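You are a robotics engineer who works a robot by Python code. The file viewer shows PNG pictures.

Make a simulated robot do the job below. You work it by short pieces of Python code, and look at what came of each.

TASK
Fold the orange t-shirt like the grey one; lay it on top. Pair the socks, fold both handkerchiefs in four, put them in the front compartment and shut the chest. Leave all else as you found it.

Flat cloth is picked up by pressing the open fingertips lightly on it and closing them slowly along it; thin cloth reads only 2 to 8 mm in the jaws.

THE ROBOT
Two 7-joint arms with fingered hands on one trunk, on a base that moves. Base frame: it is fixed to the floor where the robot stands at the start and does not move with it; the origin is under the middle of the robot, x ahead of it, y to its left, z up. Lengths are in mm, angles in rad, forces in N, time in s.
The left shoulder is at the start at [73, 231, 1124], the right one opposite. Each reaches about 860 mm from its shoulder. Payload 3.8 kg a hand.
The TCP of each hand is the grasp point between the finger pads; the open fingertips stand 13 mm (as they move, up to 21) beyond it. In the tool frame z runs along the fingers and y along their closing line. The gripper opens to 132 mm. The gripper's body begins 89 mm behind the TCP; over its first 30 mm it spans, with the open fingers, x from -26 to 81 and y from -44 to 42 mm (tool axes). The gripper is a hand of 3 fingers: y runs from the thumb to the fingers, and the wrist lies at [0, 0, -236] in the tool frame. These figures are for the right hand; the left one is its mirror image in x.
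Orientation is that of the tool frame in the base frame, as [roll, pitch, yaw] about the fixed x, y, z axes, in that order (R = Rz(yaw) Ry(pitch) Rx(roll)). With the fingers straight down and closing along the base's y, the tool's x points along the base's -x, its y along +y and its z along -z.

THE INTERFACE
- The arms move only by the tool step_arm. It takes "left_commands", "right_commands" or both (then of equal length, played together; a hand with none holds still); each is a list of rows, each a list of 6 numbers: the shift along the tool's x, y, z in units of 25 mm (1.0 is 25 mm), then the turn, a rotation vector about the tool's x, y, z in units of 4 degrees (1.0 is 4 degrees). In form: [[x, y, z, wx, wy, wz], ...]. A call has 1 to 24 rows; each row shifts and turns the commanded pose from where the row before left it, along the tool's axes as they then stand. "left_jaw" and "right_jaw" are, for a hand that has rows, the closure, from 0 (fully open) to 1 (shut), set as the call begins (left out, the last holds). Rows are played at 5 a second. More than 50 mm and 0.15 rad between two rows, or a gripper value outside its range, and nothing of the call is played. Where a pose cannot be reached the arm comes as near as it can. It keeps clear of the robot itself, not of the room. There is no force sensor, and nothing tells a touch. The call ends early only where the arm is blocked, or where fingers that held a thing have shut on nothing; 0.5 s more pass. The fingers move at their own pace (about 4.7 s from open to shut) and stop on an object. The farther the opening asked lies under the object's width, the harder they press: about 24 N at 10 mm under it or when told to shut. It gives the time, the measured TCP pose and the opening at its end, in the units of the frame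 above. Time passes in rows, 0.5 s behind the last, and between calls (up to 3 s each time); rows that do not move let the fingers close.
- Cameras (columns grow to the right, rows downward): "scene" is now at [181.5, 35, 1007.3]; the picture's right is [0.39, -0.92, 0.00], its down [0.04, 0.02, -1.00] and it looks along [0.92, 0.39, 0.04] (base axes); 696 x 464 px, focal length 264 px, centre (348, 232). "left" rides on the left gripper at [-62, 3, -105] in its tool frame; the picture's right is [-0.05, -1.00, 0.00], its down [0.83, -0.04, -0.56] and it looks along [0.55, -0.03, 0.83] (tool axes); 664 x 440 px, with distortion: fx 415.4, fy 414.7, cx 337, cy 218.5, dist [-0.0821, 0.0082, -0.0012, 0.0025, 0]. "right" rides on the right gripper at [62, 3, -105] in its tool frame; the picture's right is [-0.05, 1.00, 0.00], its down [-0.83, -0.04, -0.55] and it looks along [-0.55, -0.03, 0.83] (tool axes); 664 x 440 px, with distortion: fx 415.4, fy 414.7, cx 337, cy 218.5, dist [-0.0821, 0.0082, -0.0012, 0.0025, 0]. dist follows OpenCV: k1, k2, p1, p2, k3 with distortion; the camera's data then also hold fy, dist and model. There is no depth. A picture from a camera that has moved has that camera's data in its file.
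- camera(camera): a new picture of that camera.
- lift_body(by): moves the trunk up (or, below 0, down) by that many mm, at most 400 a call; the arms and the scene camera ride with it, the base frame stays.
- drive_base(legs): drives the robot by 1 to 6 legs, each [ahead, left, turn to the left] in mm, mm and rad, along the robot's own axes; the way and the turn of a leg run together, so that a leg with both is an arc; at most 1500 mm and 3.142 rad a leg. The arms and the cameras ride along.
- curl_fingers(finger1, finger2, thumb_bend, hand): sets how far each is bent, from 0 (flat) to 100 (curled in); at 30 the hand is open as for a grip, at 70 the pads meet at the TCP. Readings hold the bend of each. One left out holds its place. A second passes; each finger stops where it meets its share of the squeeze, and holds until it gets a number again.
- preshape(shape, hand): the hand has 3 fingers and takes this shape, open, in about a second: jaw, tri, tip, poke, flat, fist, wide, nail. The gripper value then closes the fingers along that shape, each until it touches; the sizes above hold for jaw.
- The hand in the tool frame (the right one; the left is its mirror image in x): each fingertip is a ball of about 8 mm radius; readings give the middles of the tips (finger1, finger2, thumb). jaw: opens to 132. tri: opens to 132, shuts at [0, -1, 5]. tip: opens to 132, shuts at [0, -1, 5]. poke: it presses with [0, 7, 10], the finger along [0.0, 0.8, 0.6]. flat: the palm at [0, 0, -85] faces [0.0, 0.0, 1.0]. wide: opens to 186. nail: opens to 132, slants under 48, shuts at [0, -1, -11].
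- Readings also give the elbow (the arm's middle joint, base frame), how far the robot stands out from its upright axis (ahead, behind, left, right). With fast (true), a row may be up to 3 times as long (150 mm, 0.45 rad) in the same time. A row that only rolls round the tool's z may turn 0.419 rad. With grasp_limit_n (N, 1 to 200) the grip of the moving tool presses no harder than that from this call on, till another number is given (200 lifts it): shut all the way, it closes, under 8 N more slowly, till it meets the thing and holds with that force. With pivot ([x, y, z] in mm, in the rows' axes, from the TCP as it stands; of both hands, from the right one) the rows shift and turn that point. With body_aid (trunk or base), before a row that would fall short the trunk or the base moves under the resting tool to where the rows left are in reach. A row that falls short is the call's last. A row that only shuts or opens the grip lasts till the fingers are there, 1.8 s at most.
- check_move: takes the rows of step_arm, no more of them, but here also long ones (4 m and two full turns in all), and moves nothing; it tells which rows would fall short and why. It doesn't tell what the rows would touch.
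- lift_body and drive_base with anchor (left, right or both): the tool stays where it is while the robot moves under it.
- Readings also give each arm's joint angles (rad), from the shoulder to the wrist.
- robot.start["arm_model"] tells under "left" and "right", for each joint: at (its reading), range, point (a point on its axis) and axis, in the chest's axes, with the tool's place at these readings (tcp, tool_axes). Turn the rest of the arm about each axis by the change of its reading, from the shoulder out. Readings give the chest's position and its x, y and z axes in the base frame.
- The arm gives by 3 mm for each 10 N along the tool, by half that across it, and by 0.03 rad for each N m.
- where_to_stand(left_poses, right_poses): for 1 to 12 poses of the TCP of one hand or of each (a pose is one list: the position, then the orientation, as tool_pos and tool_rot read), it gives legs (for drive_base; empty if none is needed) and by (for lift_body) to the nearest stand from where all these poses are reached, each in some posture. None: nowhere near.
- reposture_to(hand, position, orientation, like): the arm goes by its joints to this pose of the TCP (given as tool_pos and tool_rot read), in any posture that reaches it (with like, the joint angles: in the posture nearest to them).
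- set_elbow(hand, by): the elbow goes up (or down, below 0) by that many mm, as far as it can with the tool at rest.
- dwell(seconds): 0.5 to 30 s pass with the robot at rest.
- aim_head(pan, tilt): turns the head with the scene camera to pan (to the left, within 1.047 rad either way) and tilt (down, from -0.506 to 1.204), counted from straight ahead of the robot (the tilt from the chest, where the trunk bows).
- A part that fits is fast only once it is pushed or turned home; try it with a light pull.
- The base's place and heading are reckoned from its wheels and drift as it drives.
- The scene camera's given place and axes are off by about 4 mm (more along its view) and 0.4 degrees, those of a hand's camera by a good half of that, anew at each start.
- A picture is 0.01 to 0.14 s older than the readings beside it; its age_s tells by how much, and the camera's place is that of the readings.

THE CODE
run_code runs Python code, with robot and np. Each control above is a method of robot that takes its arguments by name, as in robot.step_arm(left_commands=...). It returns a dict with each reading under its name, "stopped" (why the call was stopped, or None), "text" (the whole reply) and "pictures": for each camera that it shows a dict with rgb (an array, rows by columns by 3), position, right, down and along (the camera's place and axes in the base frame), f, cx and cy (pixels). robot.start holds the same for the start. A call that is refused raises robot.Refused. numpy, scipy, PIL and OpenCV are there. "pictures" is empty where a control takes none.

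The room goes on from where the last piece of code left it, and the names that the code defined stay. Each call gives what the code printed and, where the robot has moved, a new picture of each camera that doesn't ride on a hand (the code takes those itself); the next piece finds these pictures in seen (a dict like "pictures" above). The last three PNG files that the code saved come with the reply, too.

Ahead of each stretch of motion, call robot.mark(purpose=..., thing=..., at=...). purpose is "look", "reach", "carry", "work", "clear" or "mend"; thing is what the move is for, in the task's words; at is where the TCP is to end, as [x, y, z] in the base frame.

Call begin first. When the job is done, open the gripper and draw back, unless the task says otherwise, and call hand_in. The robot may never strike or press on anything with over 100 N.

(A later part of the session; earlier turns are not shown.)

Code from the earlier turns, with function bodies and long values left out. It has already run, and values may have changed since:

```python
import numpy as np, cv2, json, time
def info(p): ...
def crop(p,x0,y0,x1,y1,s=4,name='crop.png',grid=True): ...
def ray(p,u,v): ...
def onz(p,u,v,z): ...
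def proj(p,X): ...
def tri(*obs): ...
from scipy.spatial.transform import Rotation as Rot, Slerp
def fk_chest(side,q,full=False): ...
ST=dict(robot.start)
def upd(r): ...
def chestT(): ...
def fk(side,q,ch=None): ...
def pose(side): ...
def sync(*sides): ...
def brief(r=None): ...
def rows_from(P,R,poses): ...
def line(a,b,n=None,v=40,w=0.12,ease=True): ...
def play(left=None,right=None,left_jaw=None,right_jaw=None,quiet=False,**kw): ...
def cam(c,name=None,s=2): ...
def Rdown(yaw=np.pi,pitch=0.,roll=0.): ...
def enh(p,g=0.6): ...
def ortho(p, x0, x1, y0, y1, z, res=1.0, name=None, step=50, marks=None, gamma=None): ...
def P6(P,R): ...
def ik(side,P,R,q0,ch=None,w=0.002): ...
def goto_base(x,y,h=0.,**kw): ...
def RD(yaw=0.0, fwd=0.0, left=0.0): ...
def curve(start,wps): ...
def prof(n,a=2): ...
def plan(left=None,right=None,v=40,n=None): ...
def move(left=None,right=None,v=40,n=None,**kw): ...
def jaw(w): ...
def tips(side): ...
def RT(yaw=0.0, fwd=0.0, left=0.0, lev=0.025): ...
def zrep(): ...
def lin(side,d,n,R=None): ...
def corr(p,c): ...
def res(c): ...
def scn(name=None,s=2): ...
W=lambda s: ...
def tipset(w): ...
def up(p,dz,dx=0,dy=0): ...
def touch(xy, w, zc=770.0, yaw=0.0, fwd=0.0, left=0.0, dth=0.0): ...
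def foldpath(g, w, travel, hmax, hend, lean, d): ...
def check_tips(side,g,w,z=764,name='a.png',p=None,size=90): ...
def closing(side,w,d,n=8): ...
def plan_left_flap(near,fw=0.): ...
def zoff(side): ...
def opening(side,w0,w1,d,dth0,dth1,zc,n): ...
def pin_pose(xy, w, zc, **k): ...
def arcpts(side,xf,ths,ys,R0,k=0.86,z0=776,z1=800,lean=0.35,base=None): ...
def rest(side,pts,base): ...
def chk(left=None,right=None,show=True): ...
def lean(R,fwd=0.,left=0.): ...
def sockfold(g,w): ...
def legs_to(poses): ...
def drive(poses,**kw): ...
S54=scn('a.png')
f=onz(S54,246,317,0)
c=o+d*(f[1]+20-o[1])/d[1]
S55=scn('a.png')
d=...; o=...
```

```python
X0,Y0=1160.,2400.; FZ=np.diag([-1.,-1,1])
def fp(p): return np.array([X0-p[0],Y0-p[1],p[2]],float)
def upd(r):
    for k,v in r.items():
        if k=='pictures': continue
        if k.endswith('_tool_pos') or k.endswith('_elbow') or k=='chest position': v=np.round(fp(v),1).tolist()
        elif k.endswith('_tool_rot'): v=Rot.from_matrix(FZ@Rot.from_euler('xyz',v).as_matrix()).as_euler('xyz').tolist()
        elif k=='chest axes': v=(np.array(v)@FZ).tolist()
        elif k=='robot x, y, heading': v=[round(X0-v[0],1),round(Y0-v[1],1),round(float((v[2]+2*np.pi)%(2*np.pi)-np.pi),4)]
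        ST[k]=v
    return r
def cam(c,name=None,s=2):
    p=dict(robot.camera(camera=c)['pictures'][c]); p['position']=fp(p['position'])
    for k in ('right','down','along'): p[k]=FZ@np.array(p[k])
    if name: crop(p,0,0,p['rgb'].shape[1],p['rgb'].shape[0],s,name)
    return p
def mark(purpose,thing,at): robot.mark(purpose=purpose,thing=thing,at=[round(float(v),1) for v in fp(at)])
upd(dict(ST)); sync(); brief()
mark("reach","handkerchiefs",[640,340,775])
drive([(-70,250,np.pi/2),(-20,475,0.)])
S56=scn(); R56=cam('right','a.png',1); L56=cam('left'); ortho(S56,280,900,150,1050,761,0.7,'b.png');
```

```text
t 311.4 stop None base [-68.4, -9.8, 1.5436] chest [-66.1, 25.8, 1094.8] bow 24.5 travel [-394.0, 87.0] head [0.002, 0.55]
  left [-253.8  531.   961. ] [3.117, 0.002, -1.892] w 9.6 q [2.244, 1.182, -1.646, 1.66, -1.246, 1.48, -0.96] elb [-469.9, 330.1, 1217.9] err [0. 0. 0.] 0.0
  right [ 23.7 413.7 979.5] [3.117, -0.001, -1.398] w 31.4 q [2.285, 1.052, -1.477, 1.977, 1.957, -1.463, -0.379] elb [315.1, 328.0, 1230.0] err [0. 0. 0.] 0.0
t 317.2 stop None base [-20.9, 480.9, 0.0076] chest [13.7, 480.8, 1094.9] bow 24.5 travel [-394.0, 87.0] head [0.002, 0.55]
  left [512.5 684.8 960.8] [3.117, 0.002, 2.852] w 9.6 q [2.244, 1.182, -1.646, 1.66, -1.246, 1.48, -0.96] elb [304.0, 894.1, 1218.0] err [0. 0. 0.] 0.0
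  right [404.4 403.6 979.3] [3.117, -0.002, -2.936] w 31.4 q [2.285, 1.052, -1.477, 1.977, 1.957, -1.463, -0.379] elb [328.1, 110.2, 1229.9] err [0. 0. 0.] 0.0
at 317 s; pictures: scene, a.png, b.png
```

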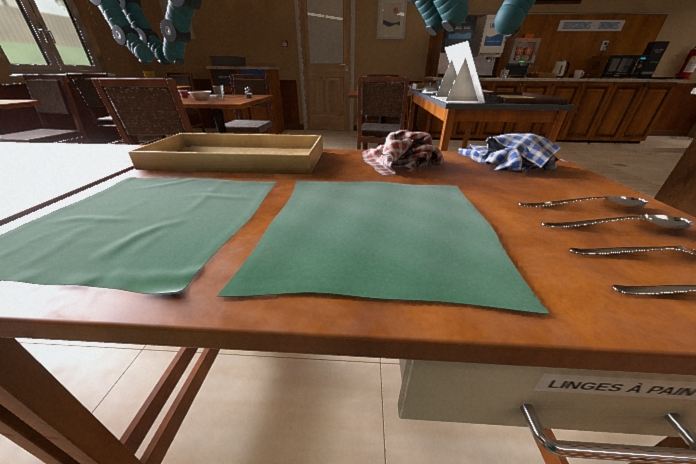

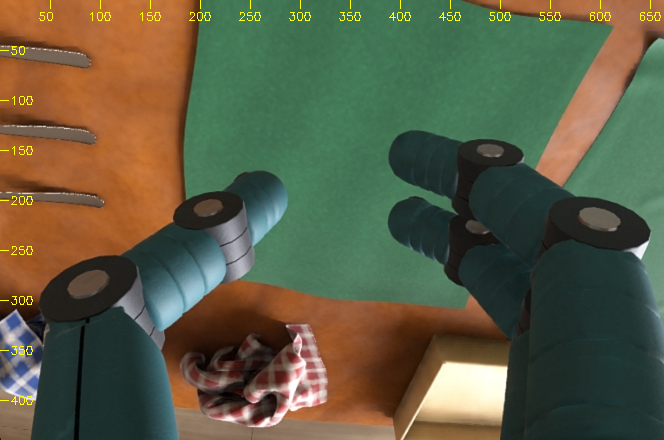

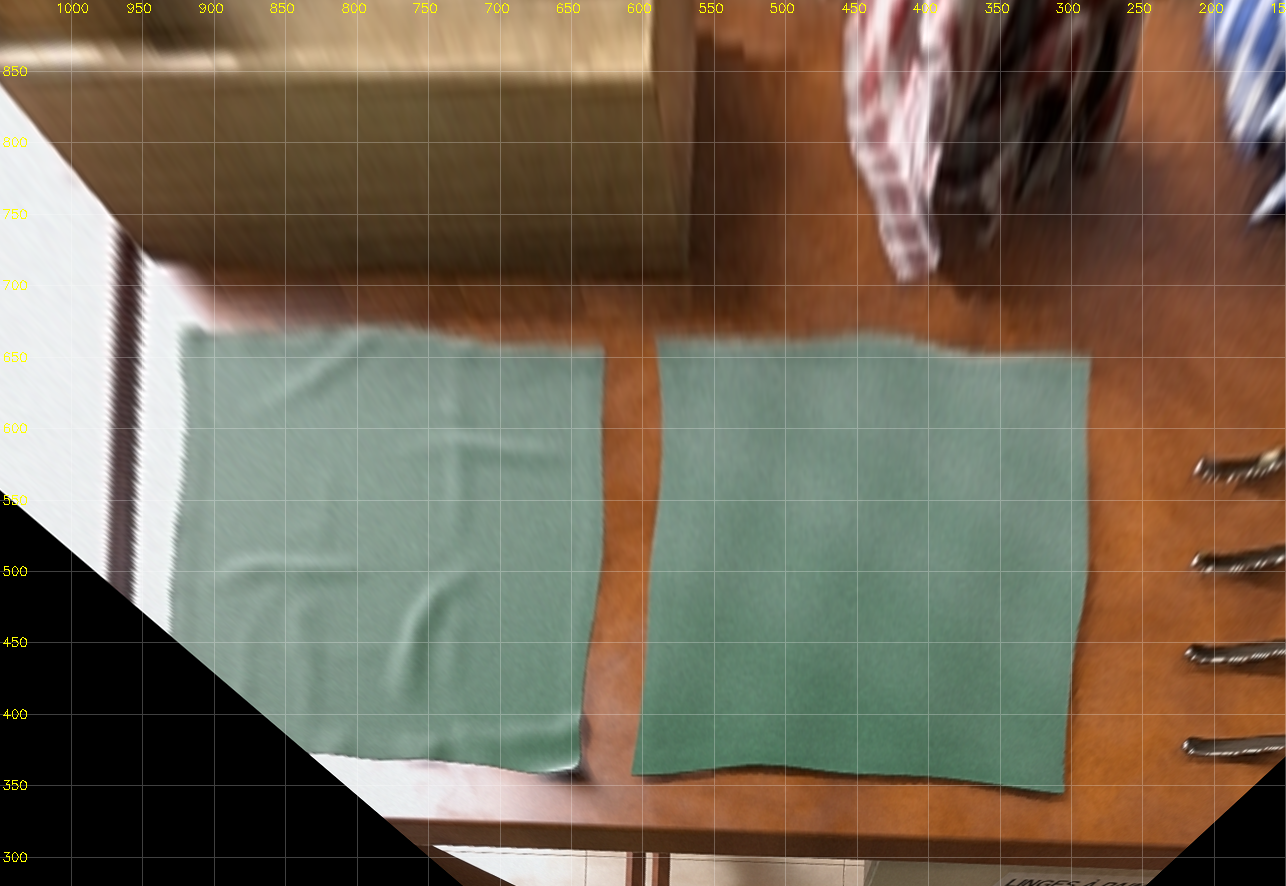

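```python
mark("reach","handkerchiefs",[440,1640,980])
drive([(-15,1100,0.01),(30,1700,0.01)])
S57=scn('b.png'); R57=cam('right','a.png',2); L57=cam('left','c.png',1)
```

```text
t 328.4 stop None base [31.9, 1684.7, -0.0034] chest [67.1, 1685.1, 1094.8] bow 24.6 travel [-394.0, 87.0] head [0.002, 0.55]
  left [ 567.4 1886.2  960.8] [3.117, 0.002, 2.847] w 9.6 q [2.244, 1.182, -1.646, 1.66, -1.244, 1.48, -0.96] elb [360.0, 2097.0, 1218.1] err [0. 0. 0.] 0.0
  right [ 457.4 1605.5  979.2] [3.117, -0.002, -2.941] w 31.4 q [2.285, 1.052, -1.477, 1.977, 1.957, -1.463, -0.379] elb [379.0, 1313.2, 1229.9] err [0. 0. 0.] 0.0
at 328 s; pictures: scene, b.png, a.png, c.png
```

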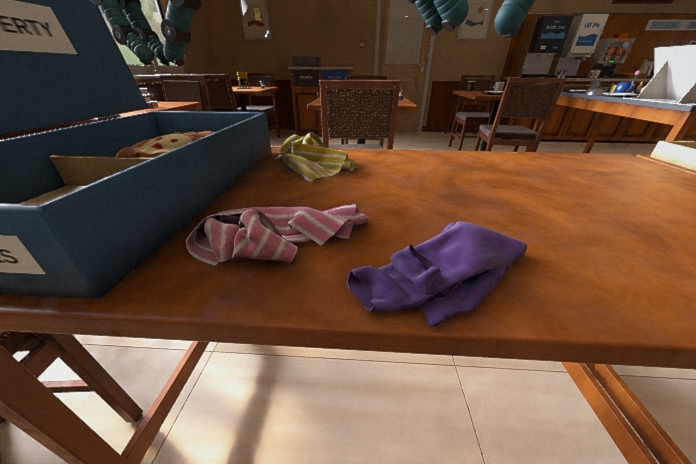

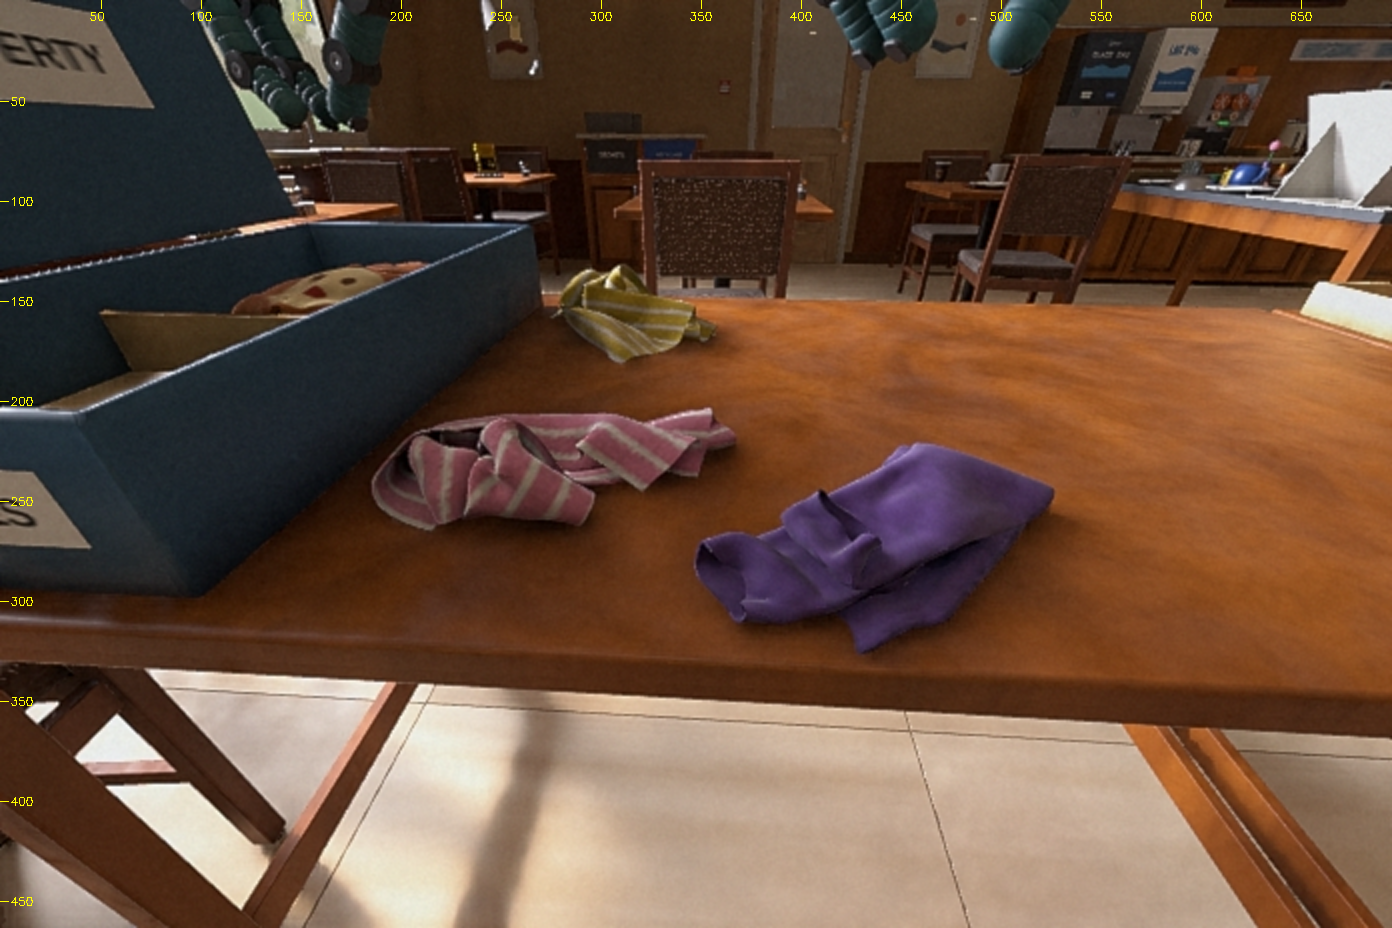

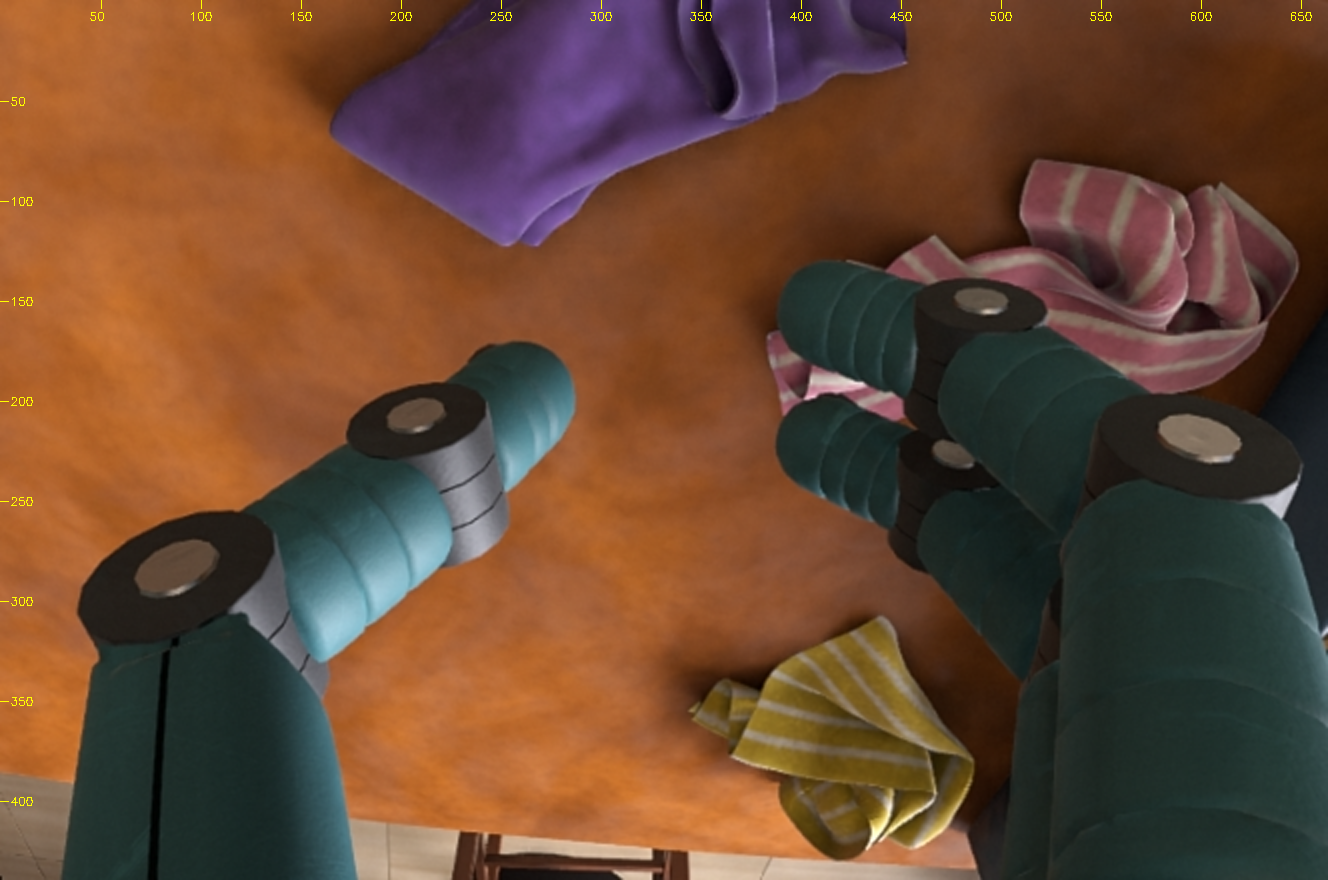

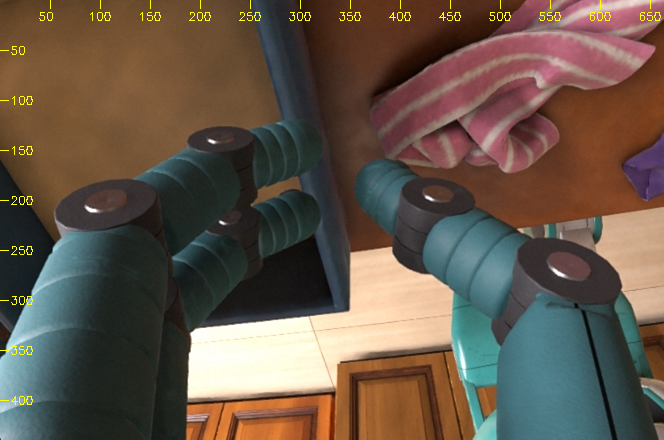

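```python
brief()
S=scn('S58')
L=cam('left','L58',1)
R=cam('right','R58',1)
import inspect
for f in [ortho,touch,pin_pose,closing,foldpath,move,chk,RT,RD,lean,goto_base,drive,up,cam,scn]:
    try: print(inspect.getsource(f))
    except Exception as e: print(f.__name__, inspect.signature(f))
```

```text
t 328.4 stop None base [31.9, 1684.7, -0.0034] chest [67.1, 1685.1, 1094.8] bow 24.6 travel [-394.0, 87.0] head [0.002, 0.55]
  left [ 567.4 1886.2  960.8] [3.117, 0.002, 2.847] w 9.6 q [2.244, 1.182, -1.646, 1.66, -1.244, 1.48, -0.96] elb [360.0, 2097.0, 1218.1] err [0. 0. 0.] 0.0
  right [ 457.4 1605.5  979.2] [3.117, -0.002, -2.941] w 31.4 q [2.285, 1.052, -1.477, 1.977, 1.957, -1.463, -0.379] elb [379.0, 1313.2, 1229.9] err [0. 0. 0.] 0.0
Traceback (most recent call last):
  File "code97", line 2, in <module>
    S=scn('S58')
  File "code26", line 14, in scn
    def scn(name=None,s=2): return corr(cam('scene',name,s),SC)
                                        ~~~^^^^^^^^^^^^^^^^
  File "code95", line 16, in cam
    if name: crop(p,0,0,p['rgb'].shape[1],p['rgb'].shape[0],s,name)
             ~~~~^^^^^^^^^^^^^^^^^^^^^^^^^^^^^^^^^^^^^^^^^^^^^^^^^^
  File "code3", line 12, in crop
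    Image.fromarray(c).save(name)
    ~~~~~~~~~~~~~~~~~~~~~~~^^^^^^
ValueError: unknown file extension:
at 328 s; pictures: none, as the robot has not moved
```

```python
S=scn('S58.png')
L=cam('left','L58.png',1)
R=cam('right','R58.png',1)
```

```text
at 328 s; pictures: S58.png, L58.png, R58.png
```

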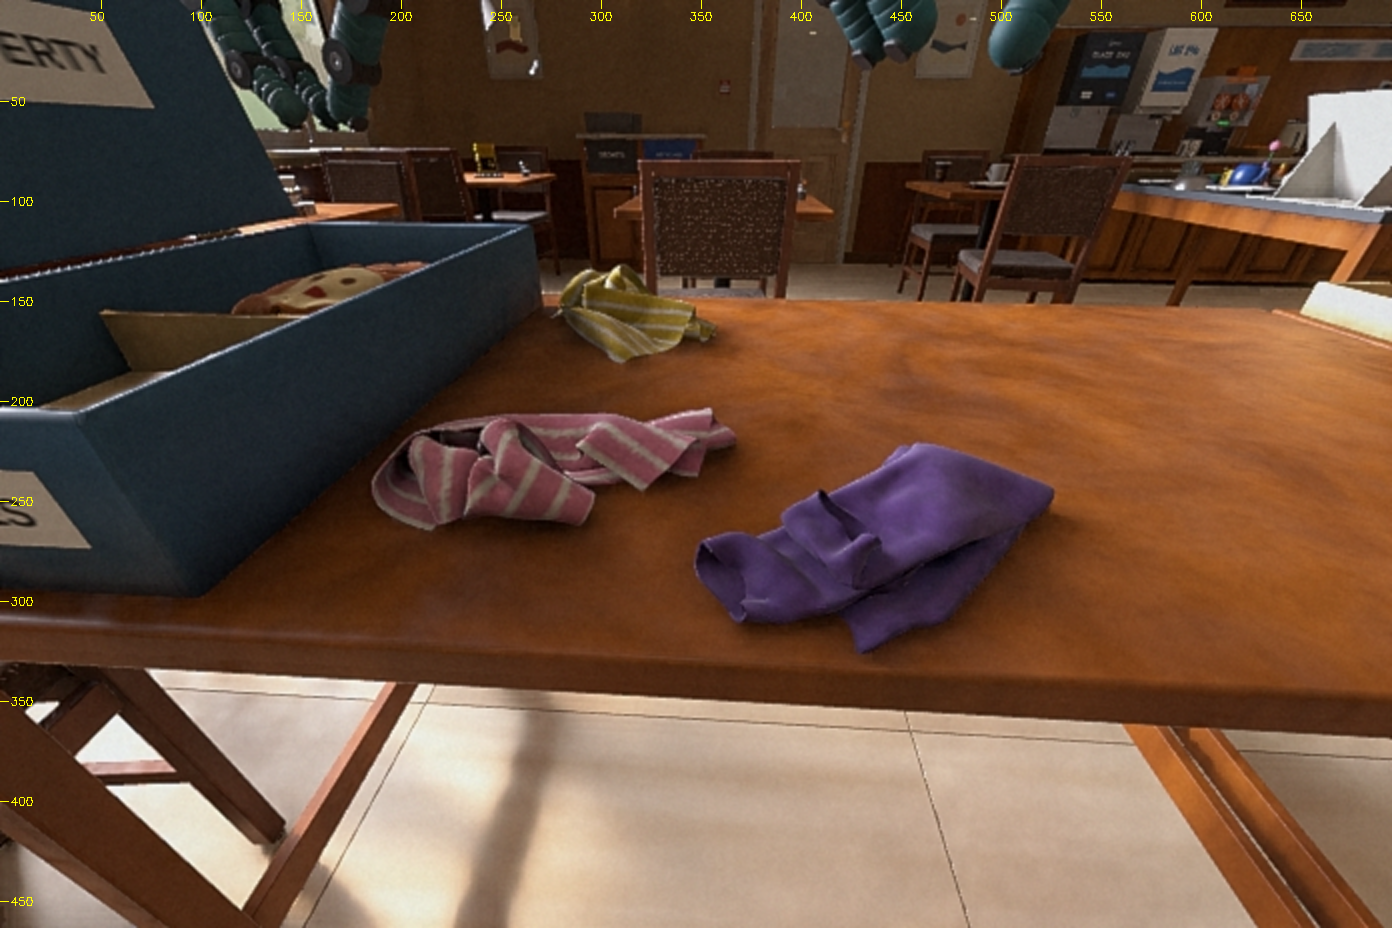

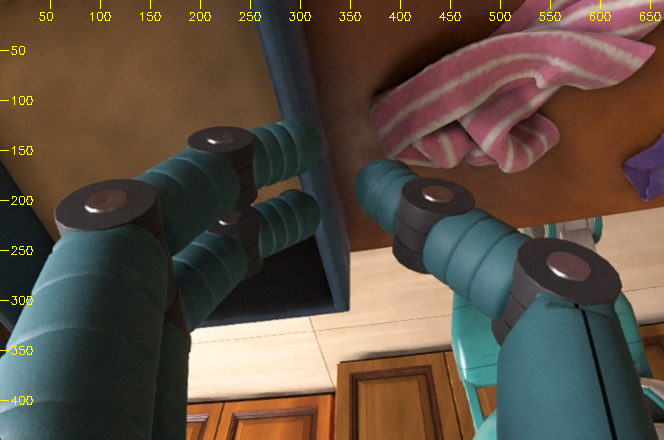

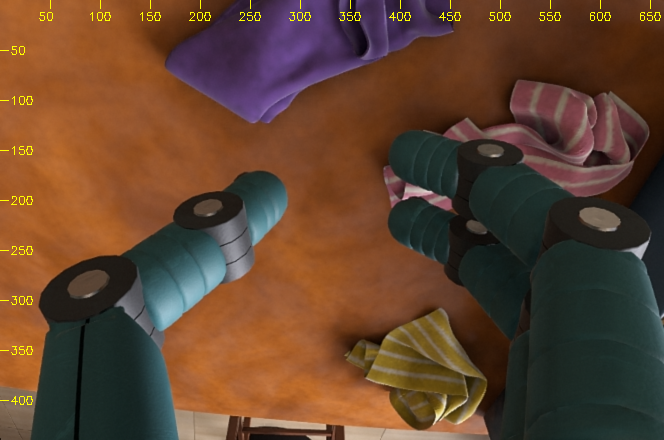

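```python
ortho(S,330,960,1400,2000,768,0.6,'a.png',gamma=0.8)
ortho(R,330,960,1400,2000,768,0.6,'b.png',gamma=0.8)
ortho(L,330,700,1600,2200,768,0.6,'c.png',gamma=0.8)
```

```text
at 328 s; pictures: a.png, b.png, c.png
```

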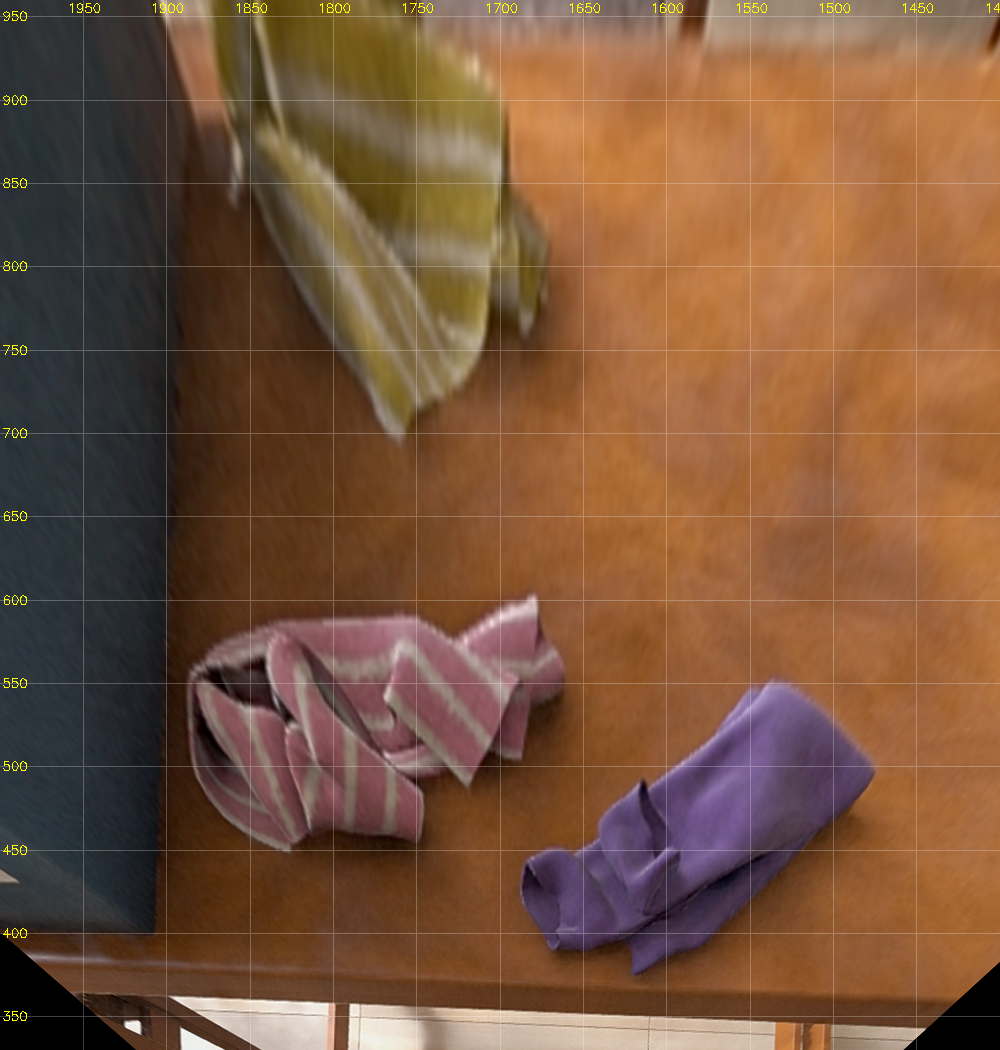

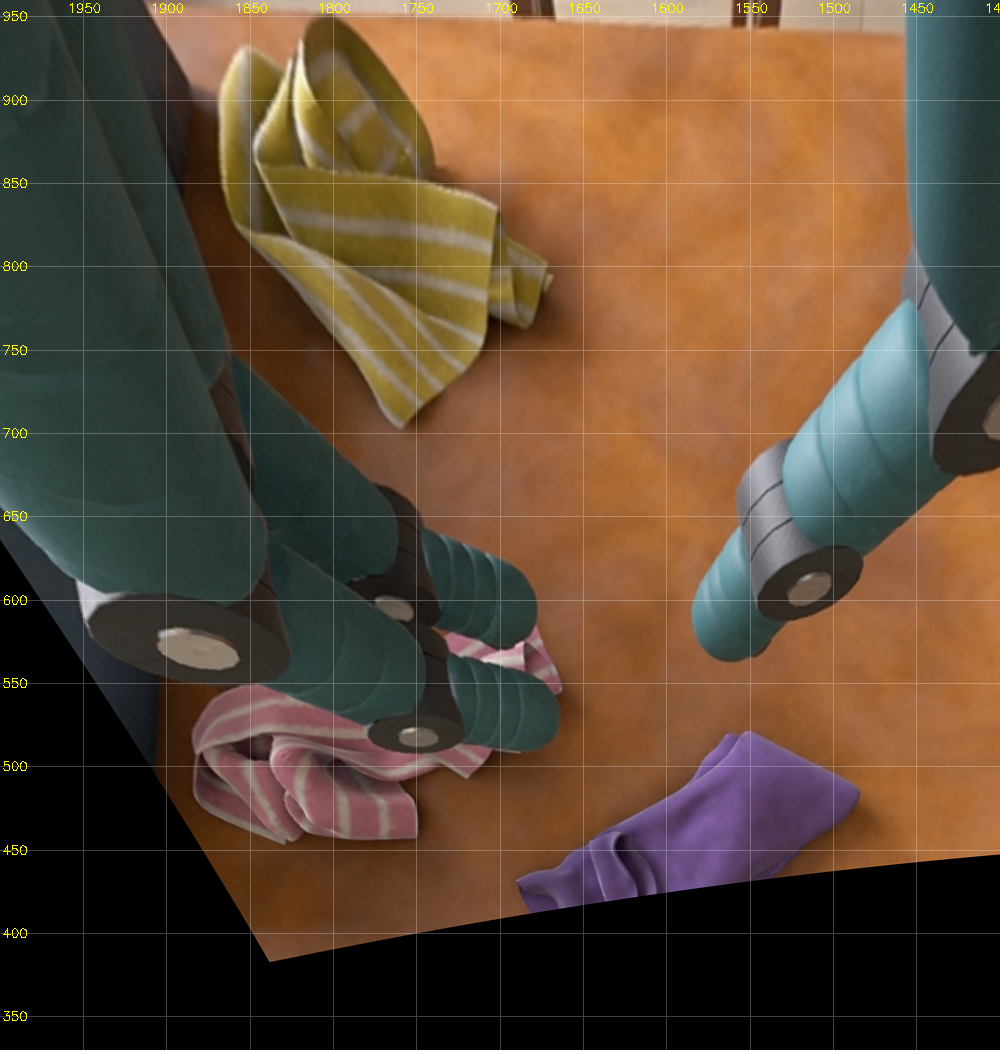

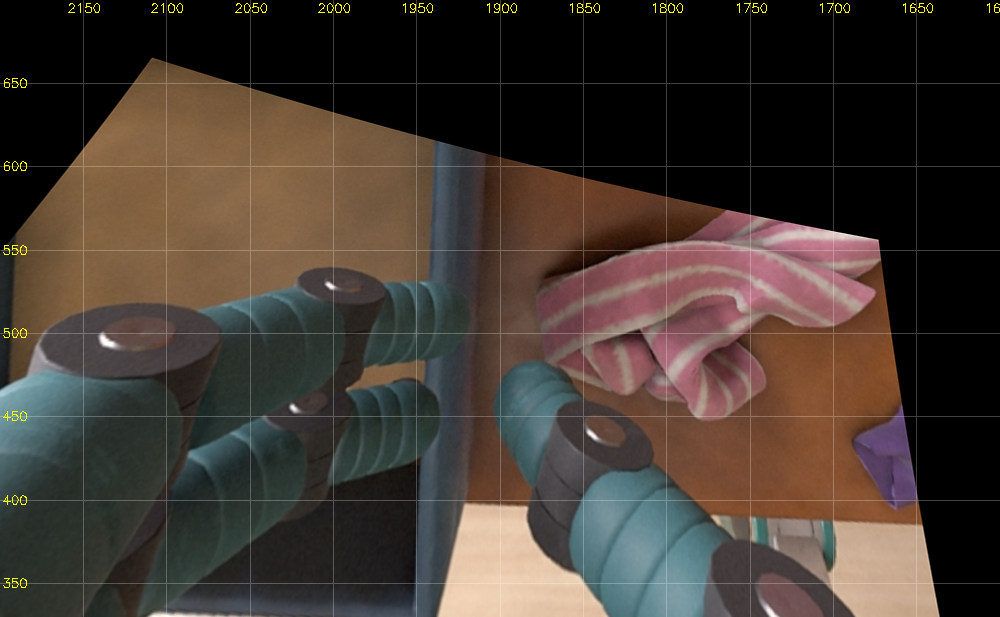

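```python
crop(S,175,185,385,285,6,'a.png')
crop(L,350,0,664,200,4,'b.png')
crop(R,370,60,664,240,4,'c.png')
```

```text
at 328 s; pictures: a.png, b.png, c.png
```

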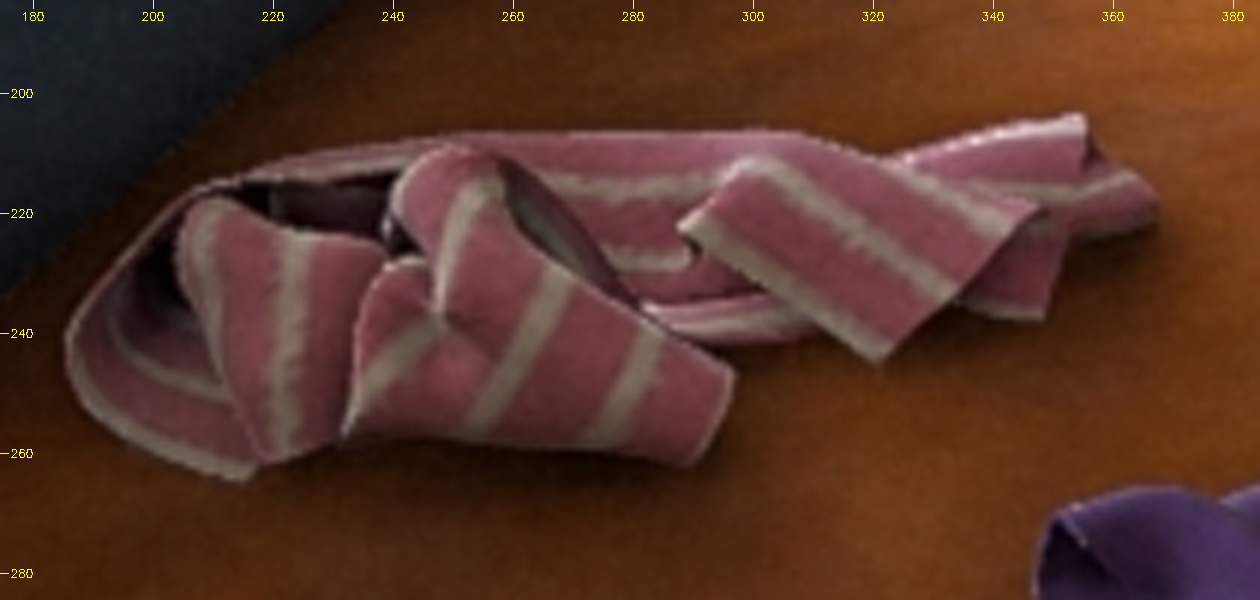

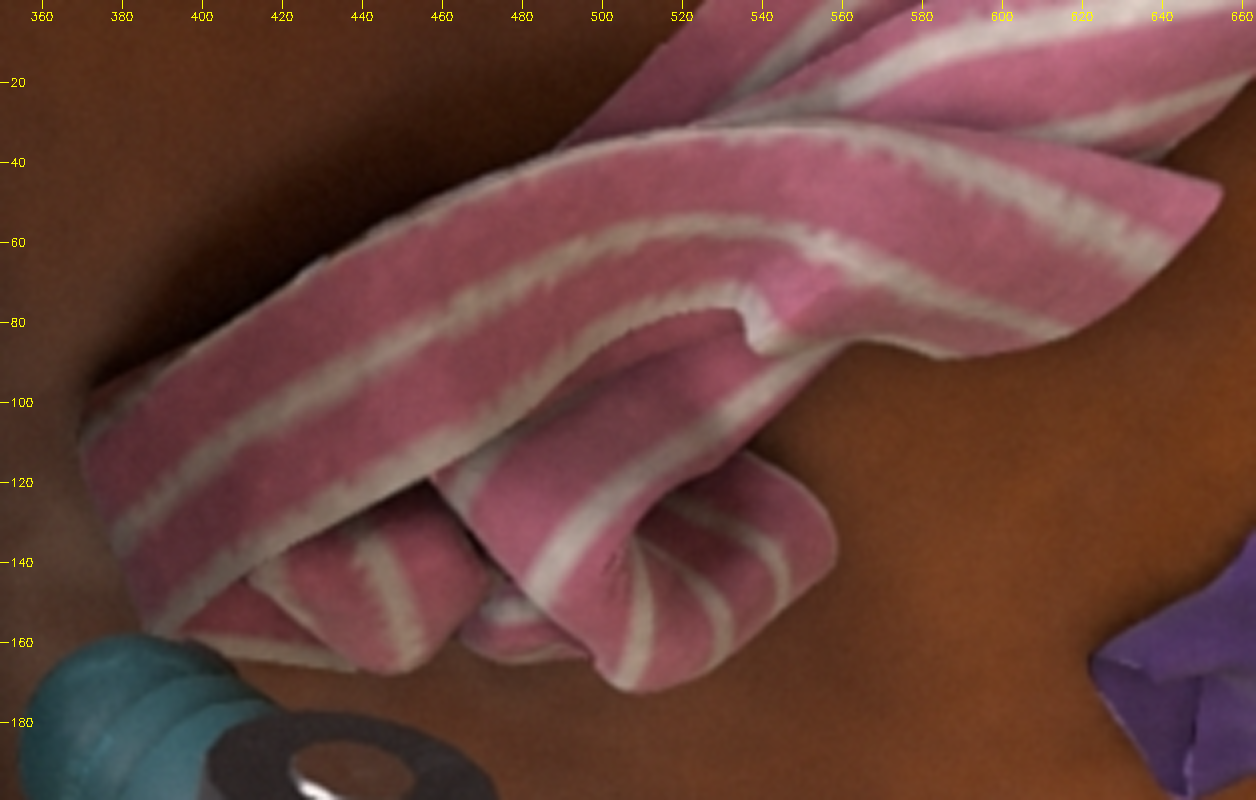

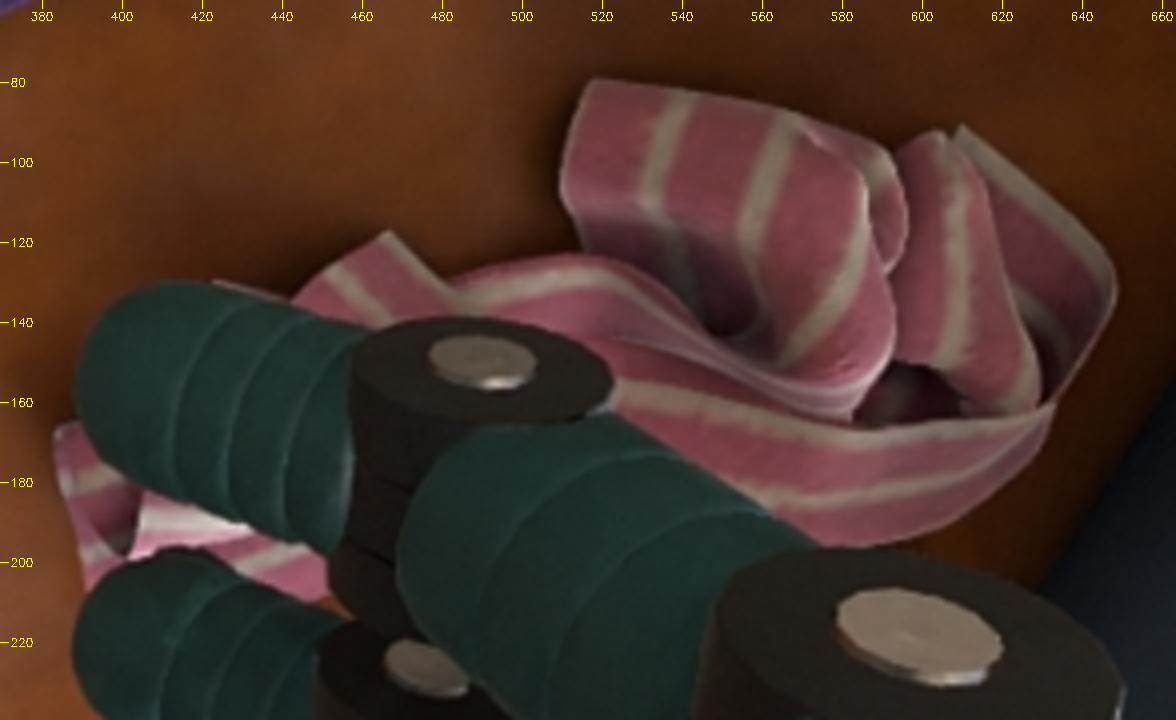

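```python
np.set_printoptions(precision=1,suppress=True)
print('B',tri((S,321,244.5),(R,467,117)), onz(S,321,244.5,762), onz(R,467,117,762))
print('A',tri((S,216,264.5),(R,610,90.5)), onz(S,216,264.5,762), onz(R,610,90.5,762))
print('kink',tri((S,288,222),(L,540,87)))
print('flapR',tri((S,348,218),(L,655,47)))
print('top',tri((S,208,216),(L,388,157),(R,633,160)))
print('C?',onz(S,349,238,762), onz(S,367,220,765), onz(S,355,204,780))
print('fold',tri((S,290,262),(R,518,79)))
print('chest corner',onz(S,101,297,760), tri((S,40,205),(L,348,310)))
print(tipset(40))
crop(S,265,120,375,190,10,'a.png'); crop(R,330,295,510,440,6,'b.png')
```

```text
B (array([ 493.5, 1720.6,  765.6]), [0.8, 0.8]) [ 498.2 1720.6  762. ] [ 494.8 1722.9  762. ]
A (array([ 453.7, 1829.7,  765.3]), [1.4, 1.4]) [ 456.8 1830.6  762. ] [ 454.4 1833.9  762. ]
kink (array([ 518.6, 1761.8,  781.8]), [1.1, 1.1])
flapR (array([ 530.5, 1686.8,  782.7]), [1.8, 1.8])
top (array([ 500.7, 1861.4,  794.7]), [9.6, 10.5, 3.3])
C? [ 513.6 1686.7  762. ] [ 555.9 1662.1  765. ] [ 575.5 1679.   780. ]
fold (array([ 457.4, 1750.3,  766.9]), [0.9, 0.9])
chest corner [ 408.7 1918.2  760. ] (array([ 411.5, 1920.3,  853.7]), [0.9, 0.9])
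[[ 12.   28.    5.5]
 [-12.   28.    5.5]
 [  0.  -28.    3.8]]
at 328 s; pictures: a.png, b.png
```

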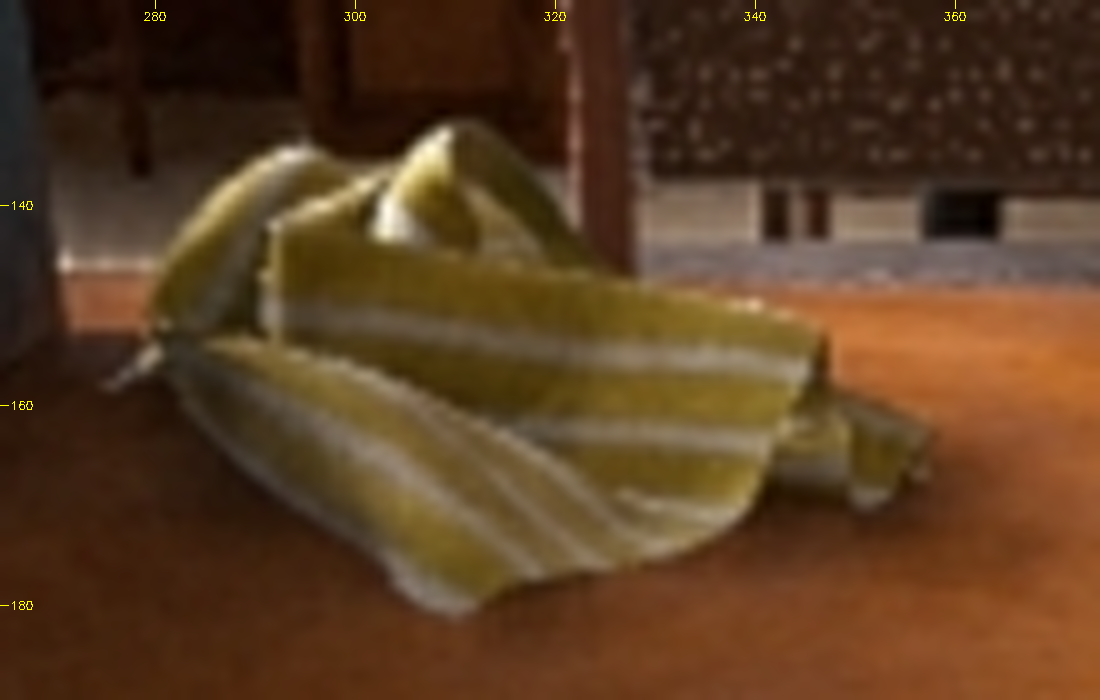

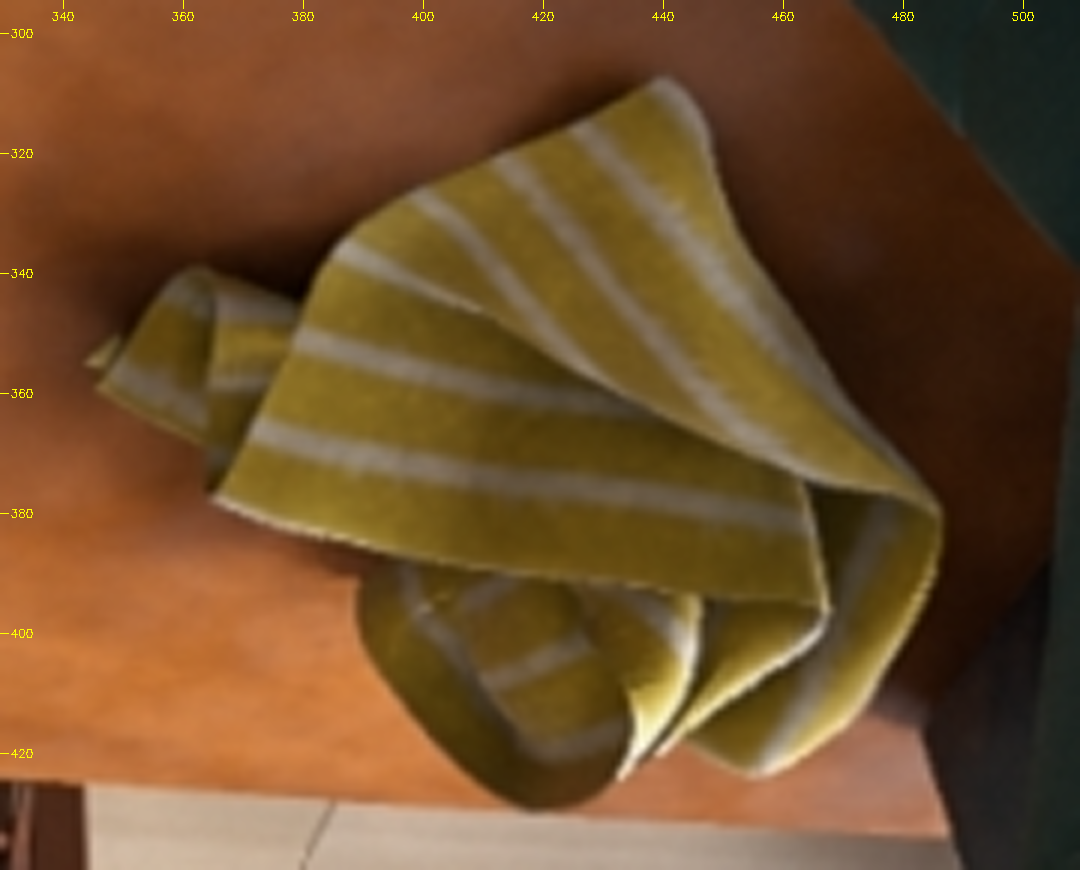

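```python
B=np.array([493.5,1720.6]); e=np.array([0.74,-0.68]); d=np.array([0.68,0.74])
w=30
c=B+15*e+8*d
g=touch(c,w,769.0,yaw=-0.745,dth=-2.5)
pre=up(g,62)
print(g[0],[g[0]+g[1]@t for t in tipset(w)])
if chk(right=[pre,g]):
    mark('reach','pink handkerchief',g[0])
    move(right=[pre],right_jaw=jaw(w))
    R=cam('right','R59.png',2); S=scn(); crop(S,230,130,430,290,5,'b.png')
    check_tips('right',g,w,768,'a.png',R)
```

```text
[ 509.8 1716.   773.6] [array([ 516.8, 1741.3,  770.2]), array([ 534.4, 1725.1,  770.2]), array([ 494.5, 1699.4,  767.8])]
every row is in reach
t 330.8 stop None base [31.8, 1684.8, -0.0034] chest [66.9, 1685.6, 1095.3] bow 24.5 travel [-394.0, 87.0] head [0.002, 0.55]
  left [ 567.2 1886.6  960.7] [3.117, 0.002, 2.847] w 9.6 q [2.243, 1.182, -1.646, 1.66, -1.246, 1.478, -0.96] elb [358.9, 2097.2, 1218.1] err [-0.2  0.4 -0.1] 0.0
  right [ 510.  1716.3  835.5] [3.047, 0.002, 2.397] w 31.4 q [2.149, 0.646, -1.682, 1.689, 1.695, -1.152, 0.642] elb [431.0, 1423.9, 1165.9] err [ 0.2  0.3 -0.1] 0.004
at 331 s; pictures: scene, R59.png, b.png, a.png
```

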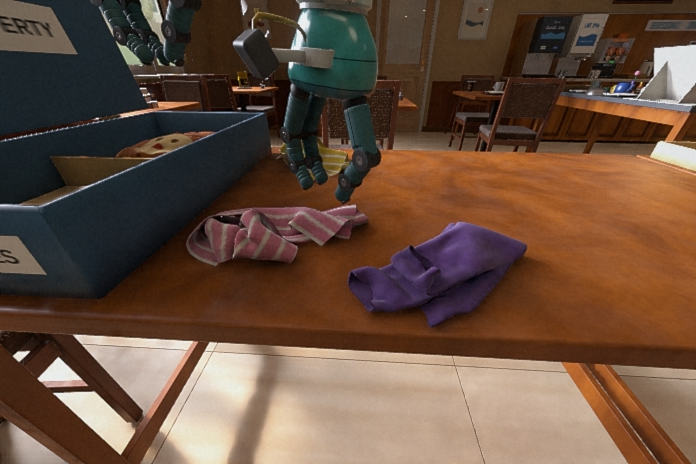

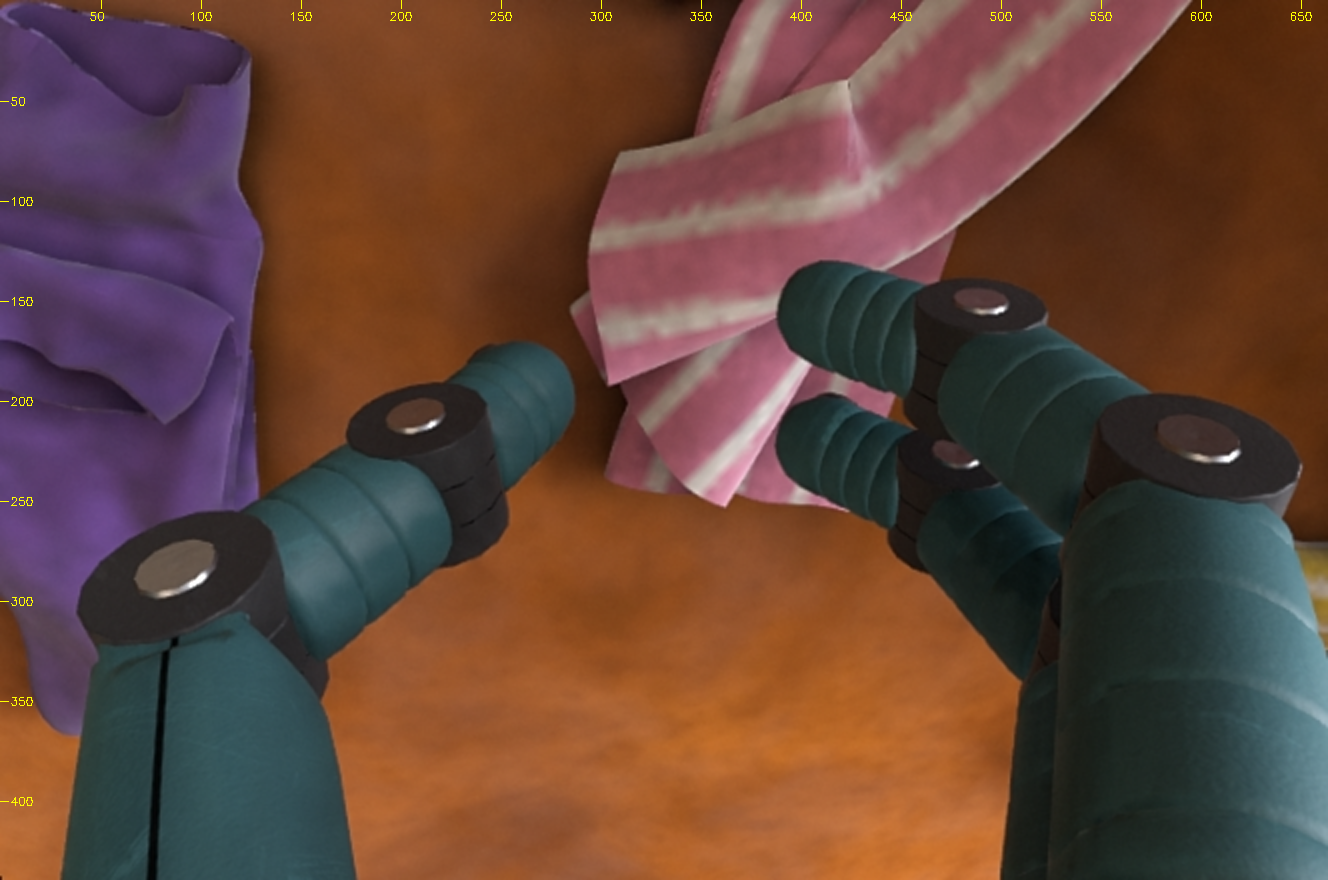

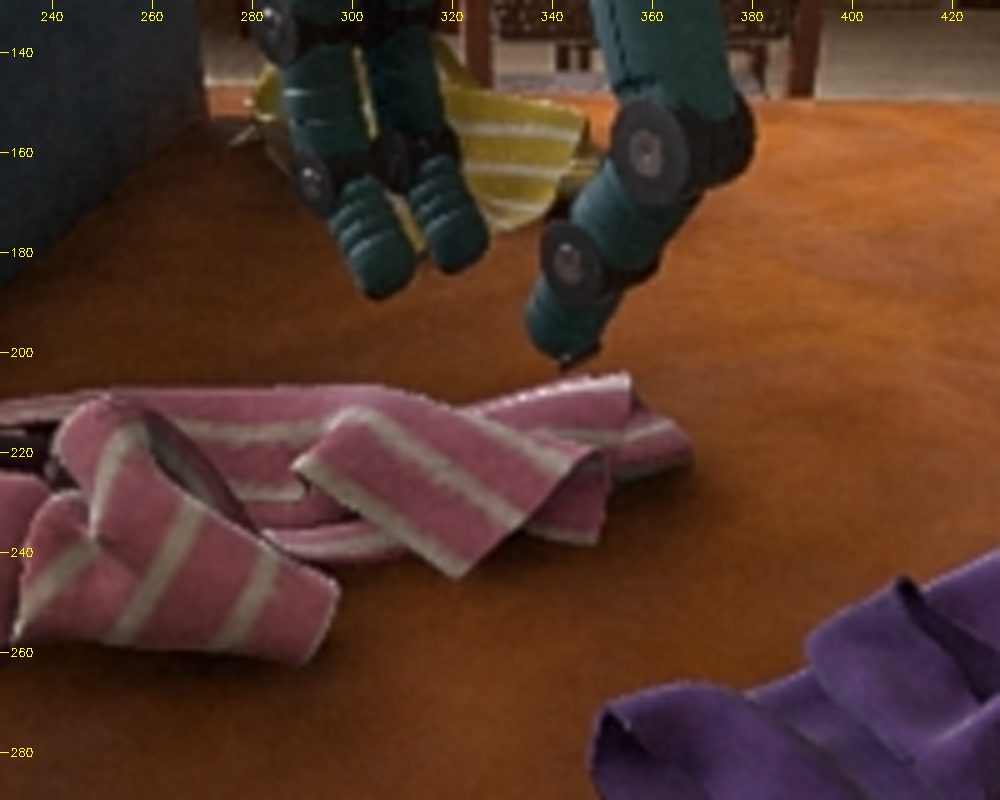

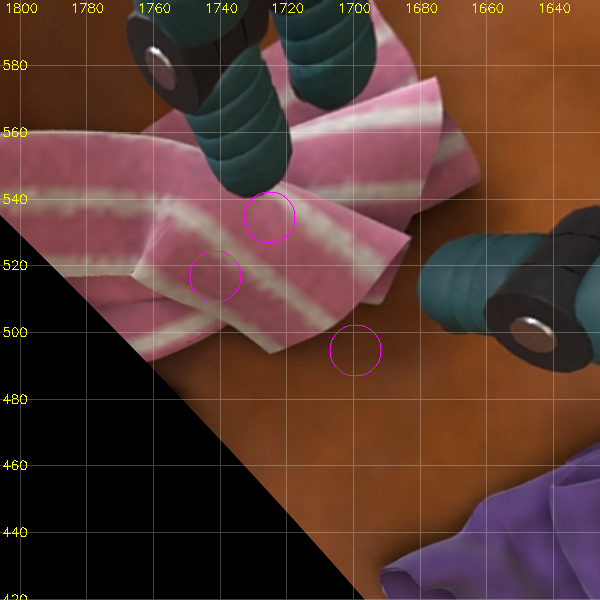

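```python
c=B+11*e+5*d+np.array([0,1.5])
g=touch(c,w,769.3,yaw=-0.745,dth=-3.5)
print([g[0]+g[1]@t for t in tipset(w)])
move(right=[g],v=14,quiet=True); print(zoff('right'))
play(right=[g]*9,right_jaw=1.0,quiet=True)
mark('work','pink handkerchief',up(g,70)[0])
move(right=[up(g,70,-5,-15)],v=20)
R=cam('right','R60.png',2); S=scn(); crop(S,170,110,430,290,5,'b.png')
```

```text
[array([ 511.8, 1743.3,  771. ]), array([ 529.4, 1727.1,  771. ]), array([ 489.5, 1701.5,  767.6])]
1.6796563480166924
t 338.2 stop None base [31.8, 1684.8, -0.0034] chest [67.2, 1685.3, 1095.4] bow 24.5 travel [-394.0, 87.0] head [0.002, 0.55]
  left [ 567.3 1886.6  960.8] [3.117, 0.002, 2.847] w 9.6 q [2.241, 1.182, -1.646, 1.66, -1.246, 1.478, -0.96] elb [358.9, 2097.2, 1218.1] err [-0.1  0.4  0. ] 0.0
  right [ 500.  1703.6  844.1] [3.031, 0.0, 2.398] w 0.0 q [2.152, 0.705, -1.67, 1.777, 1.67, -1.15, 0.679] elb [428.0, 1406.1, 1172.0] err [0.3 0.7 0.2] 0.003
at 339 s; pictures: scene, R60.png, b.png
```

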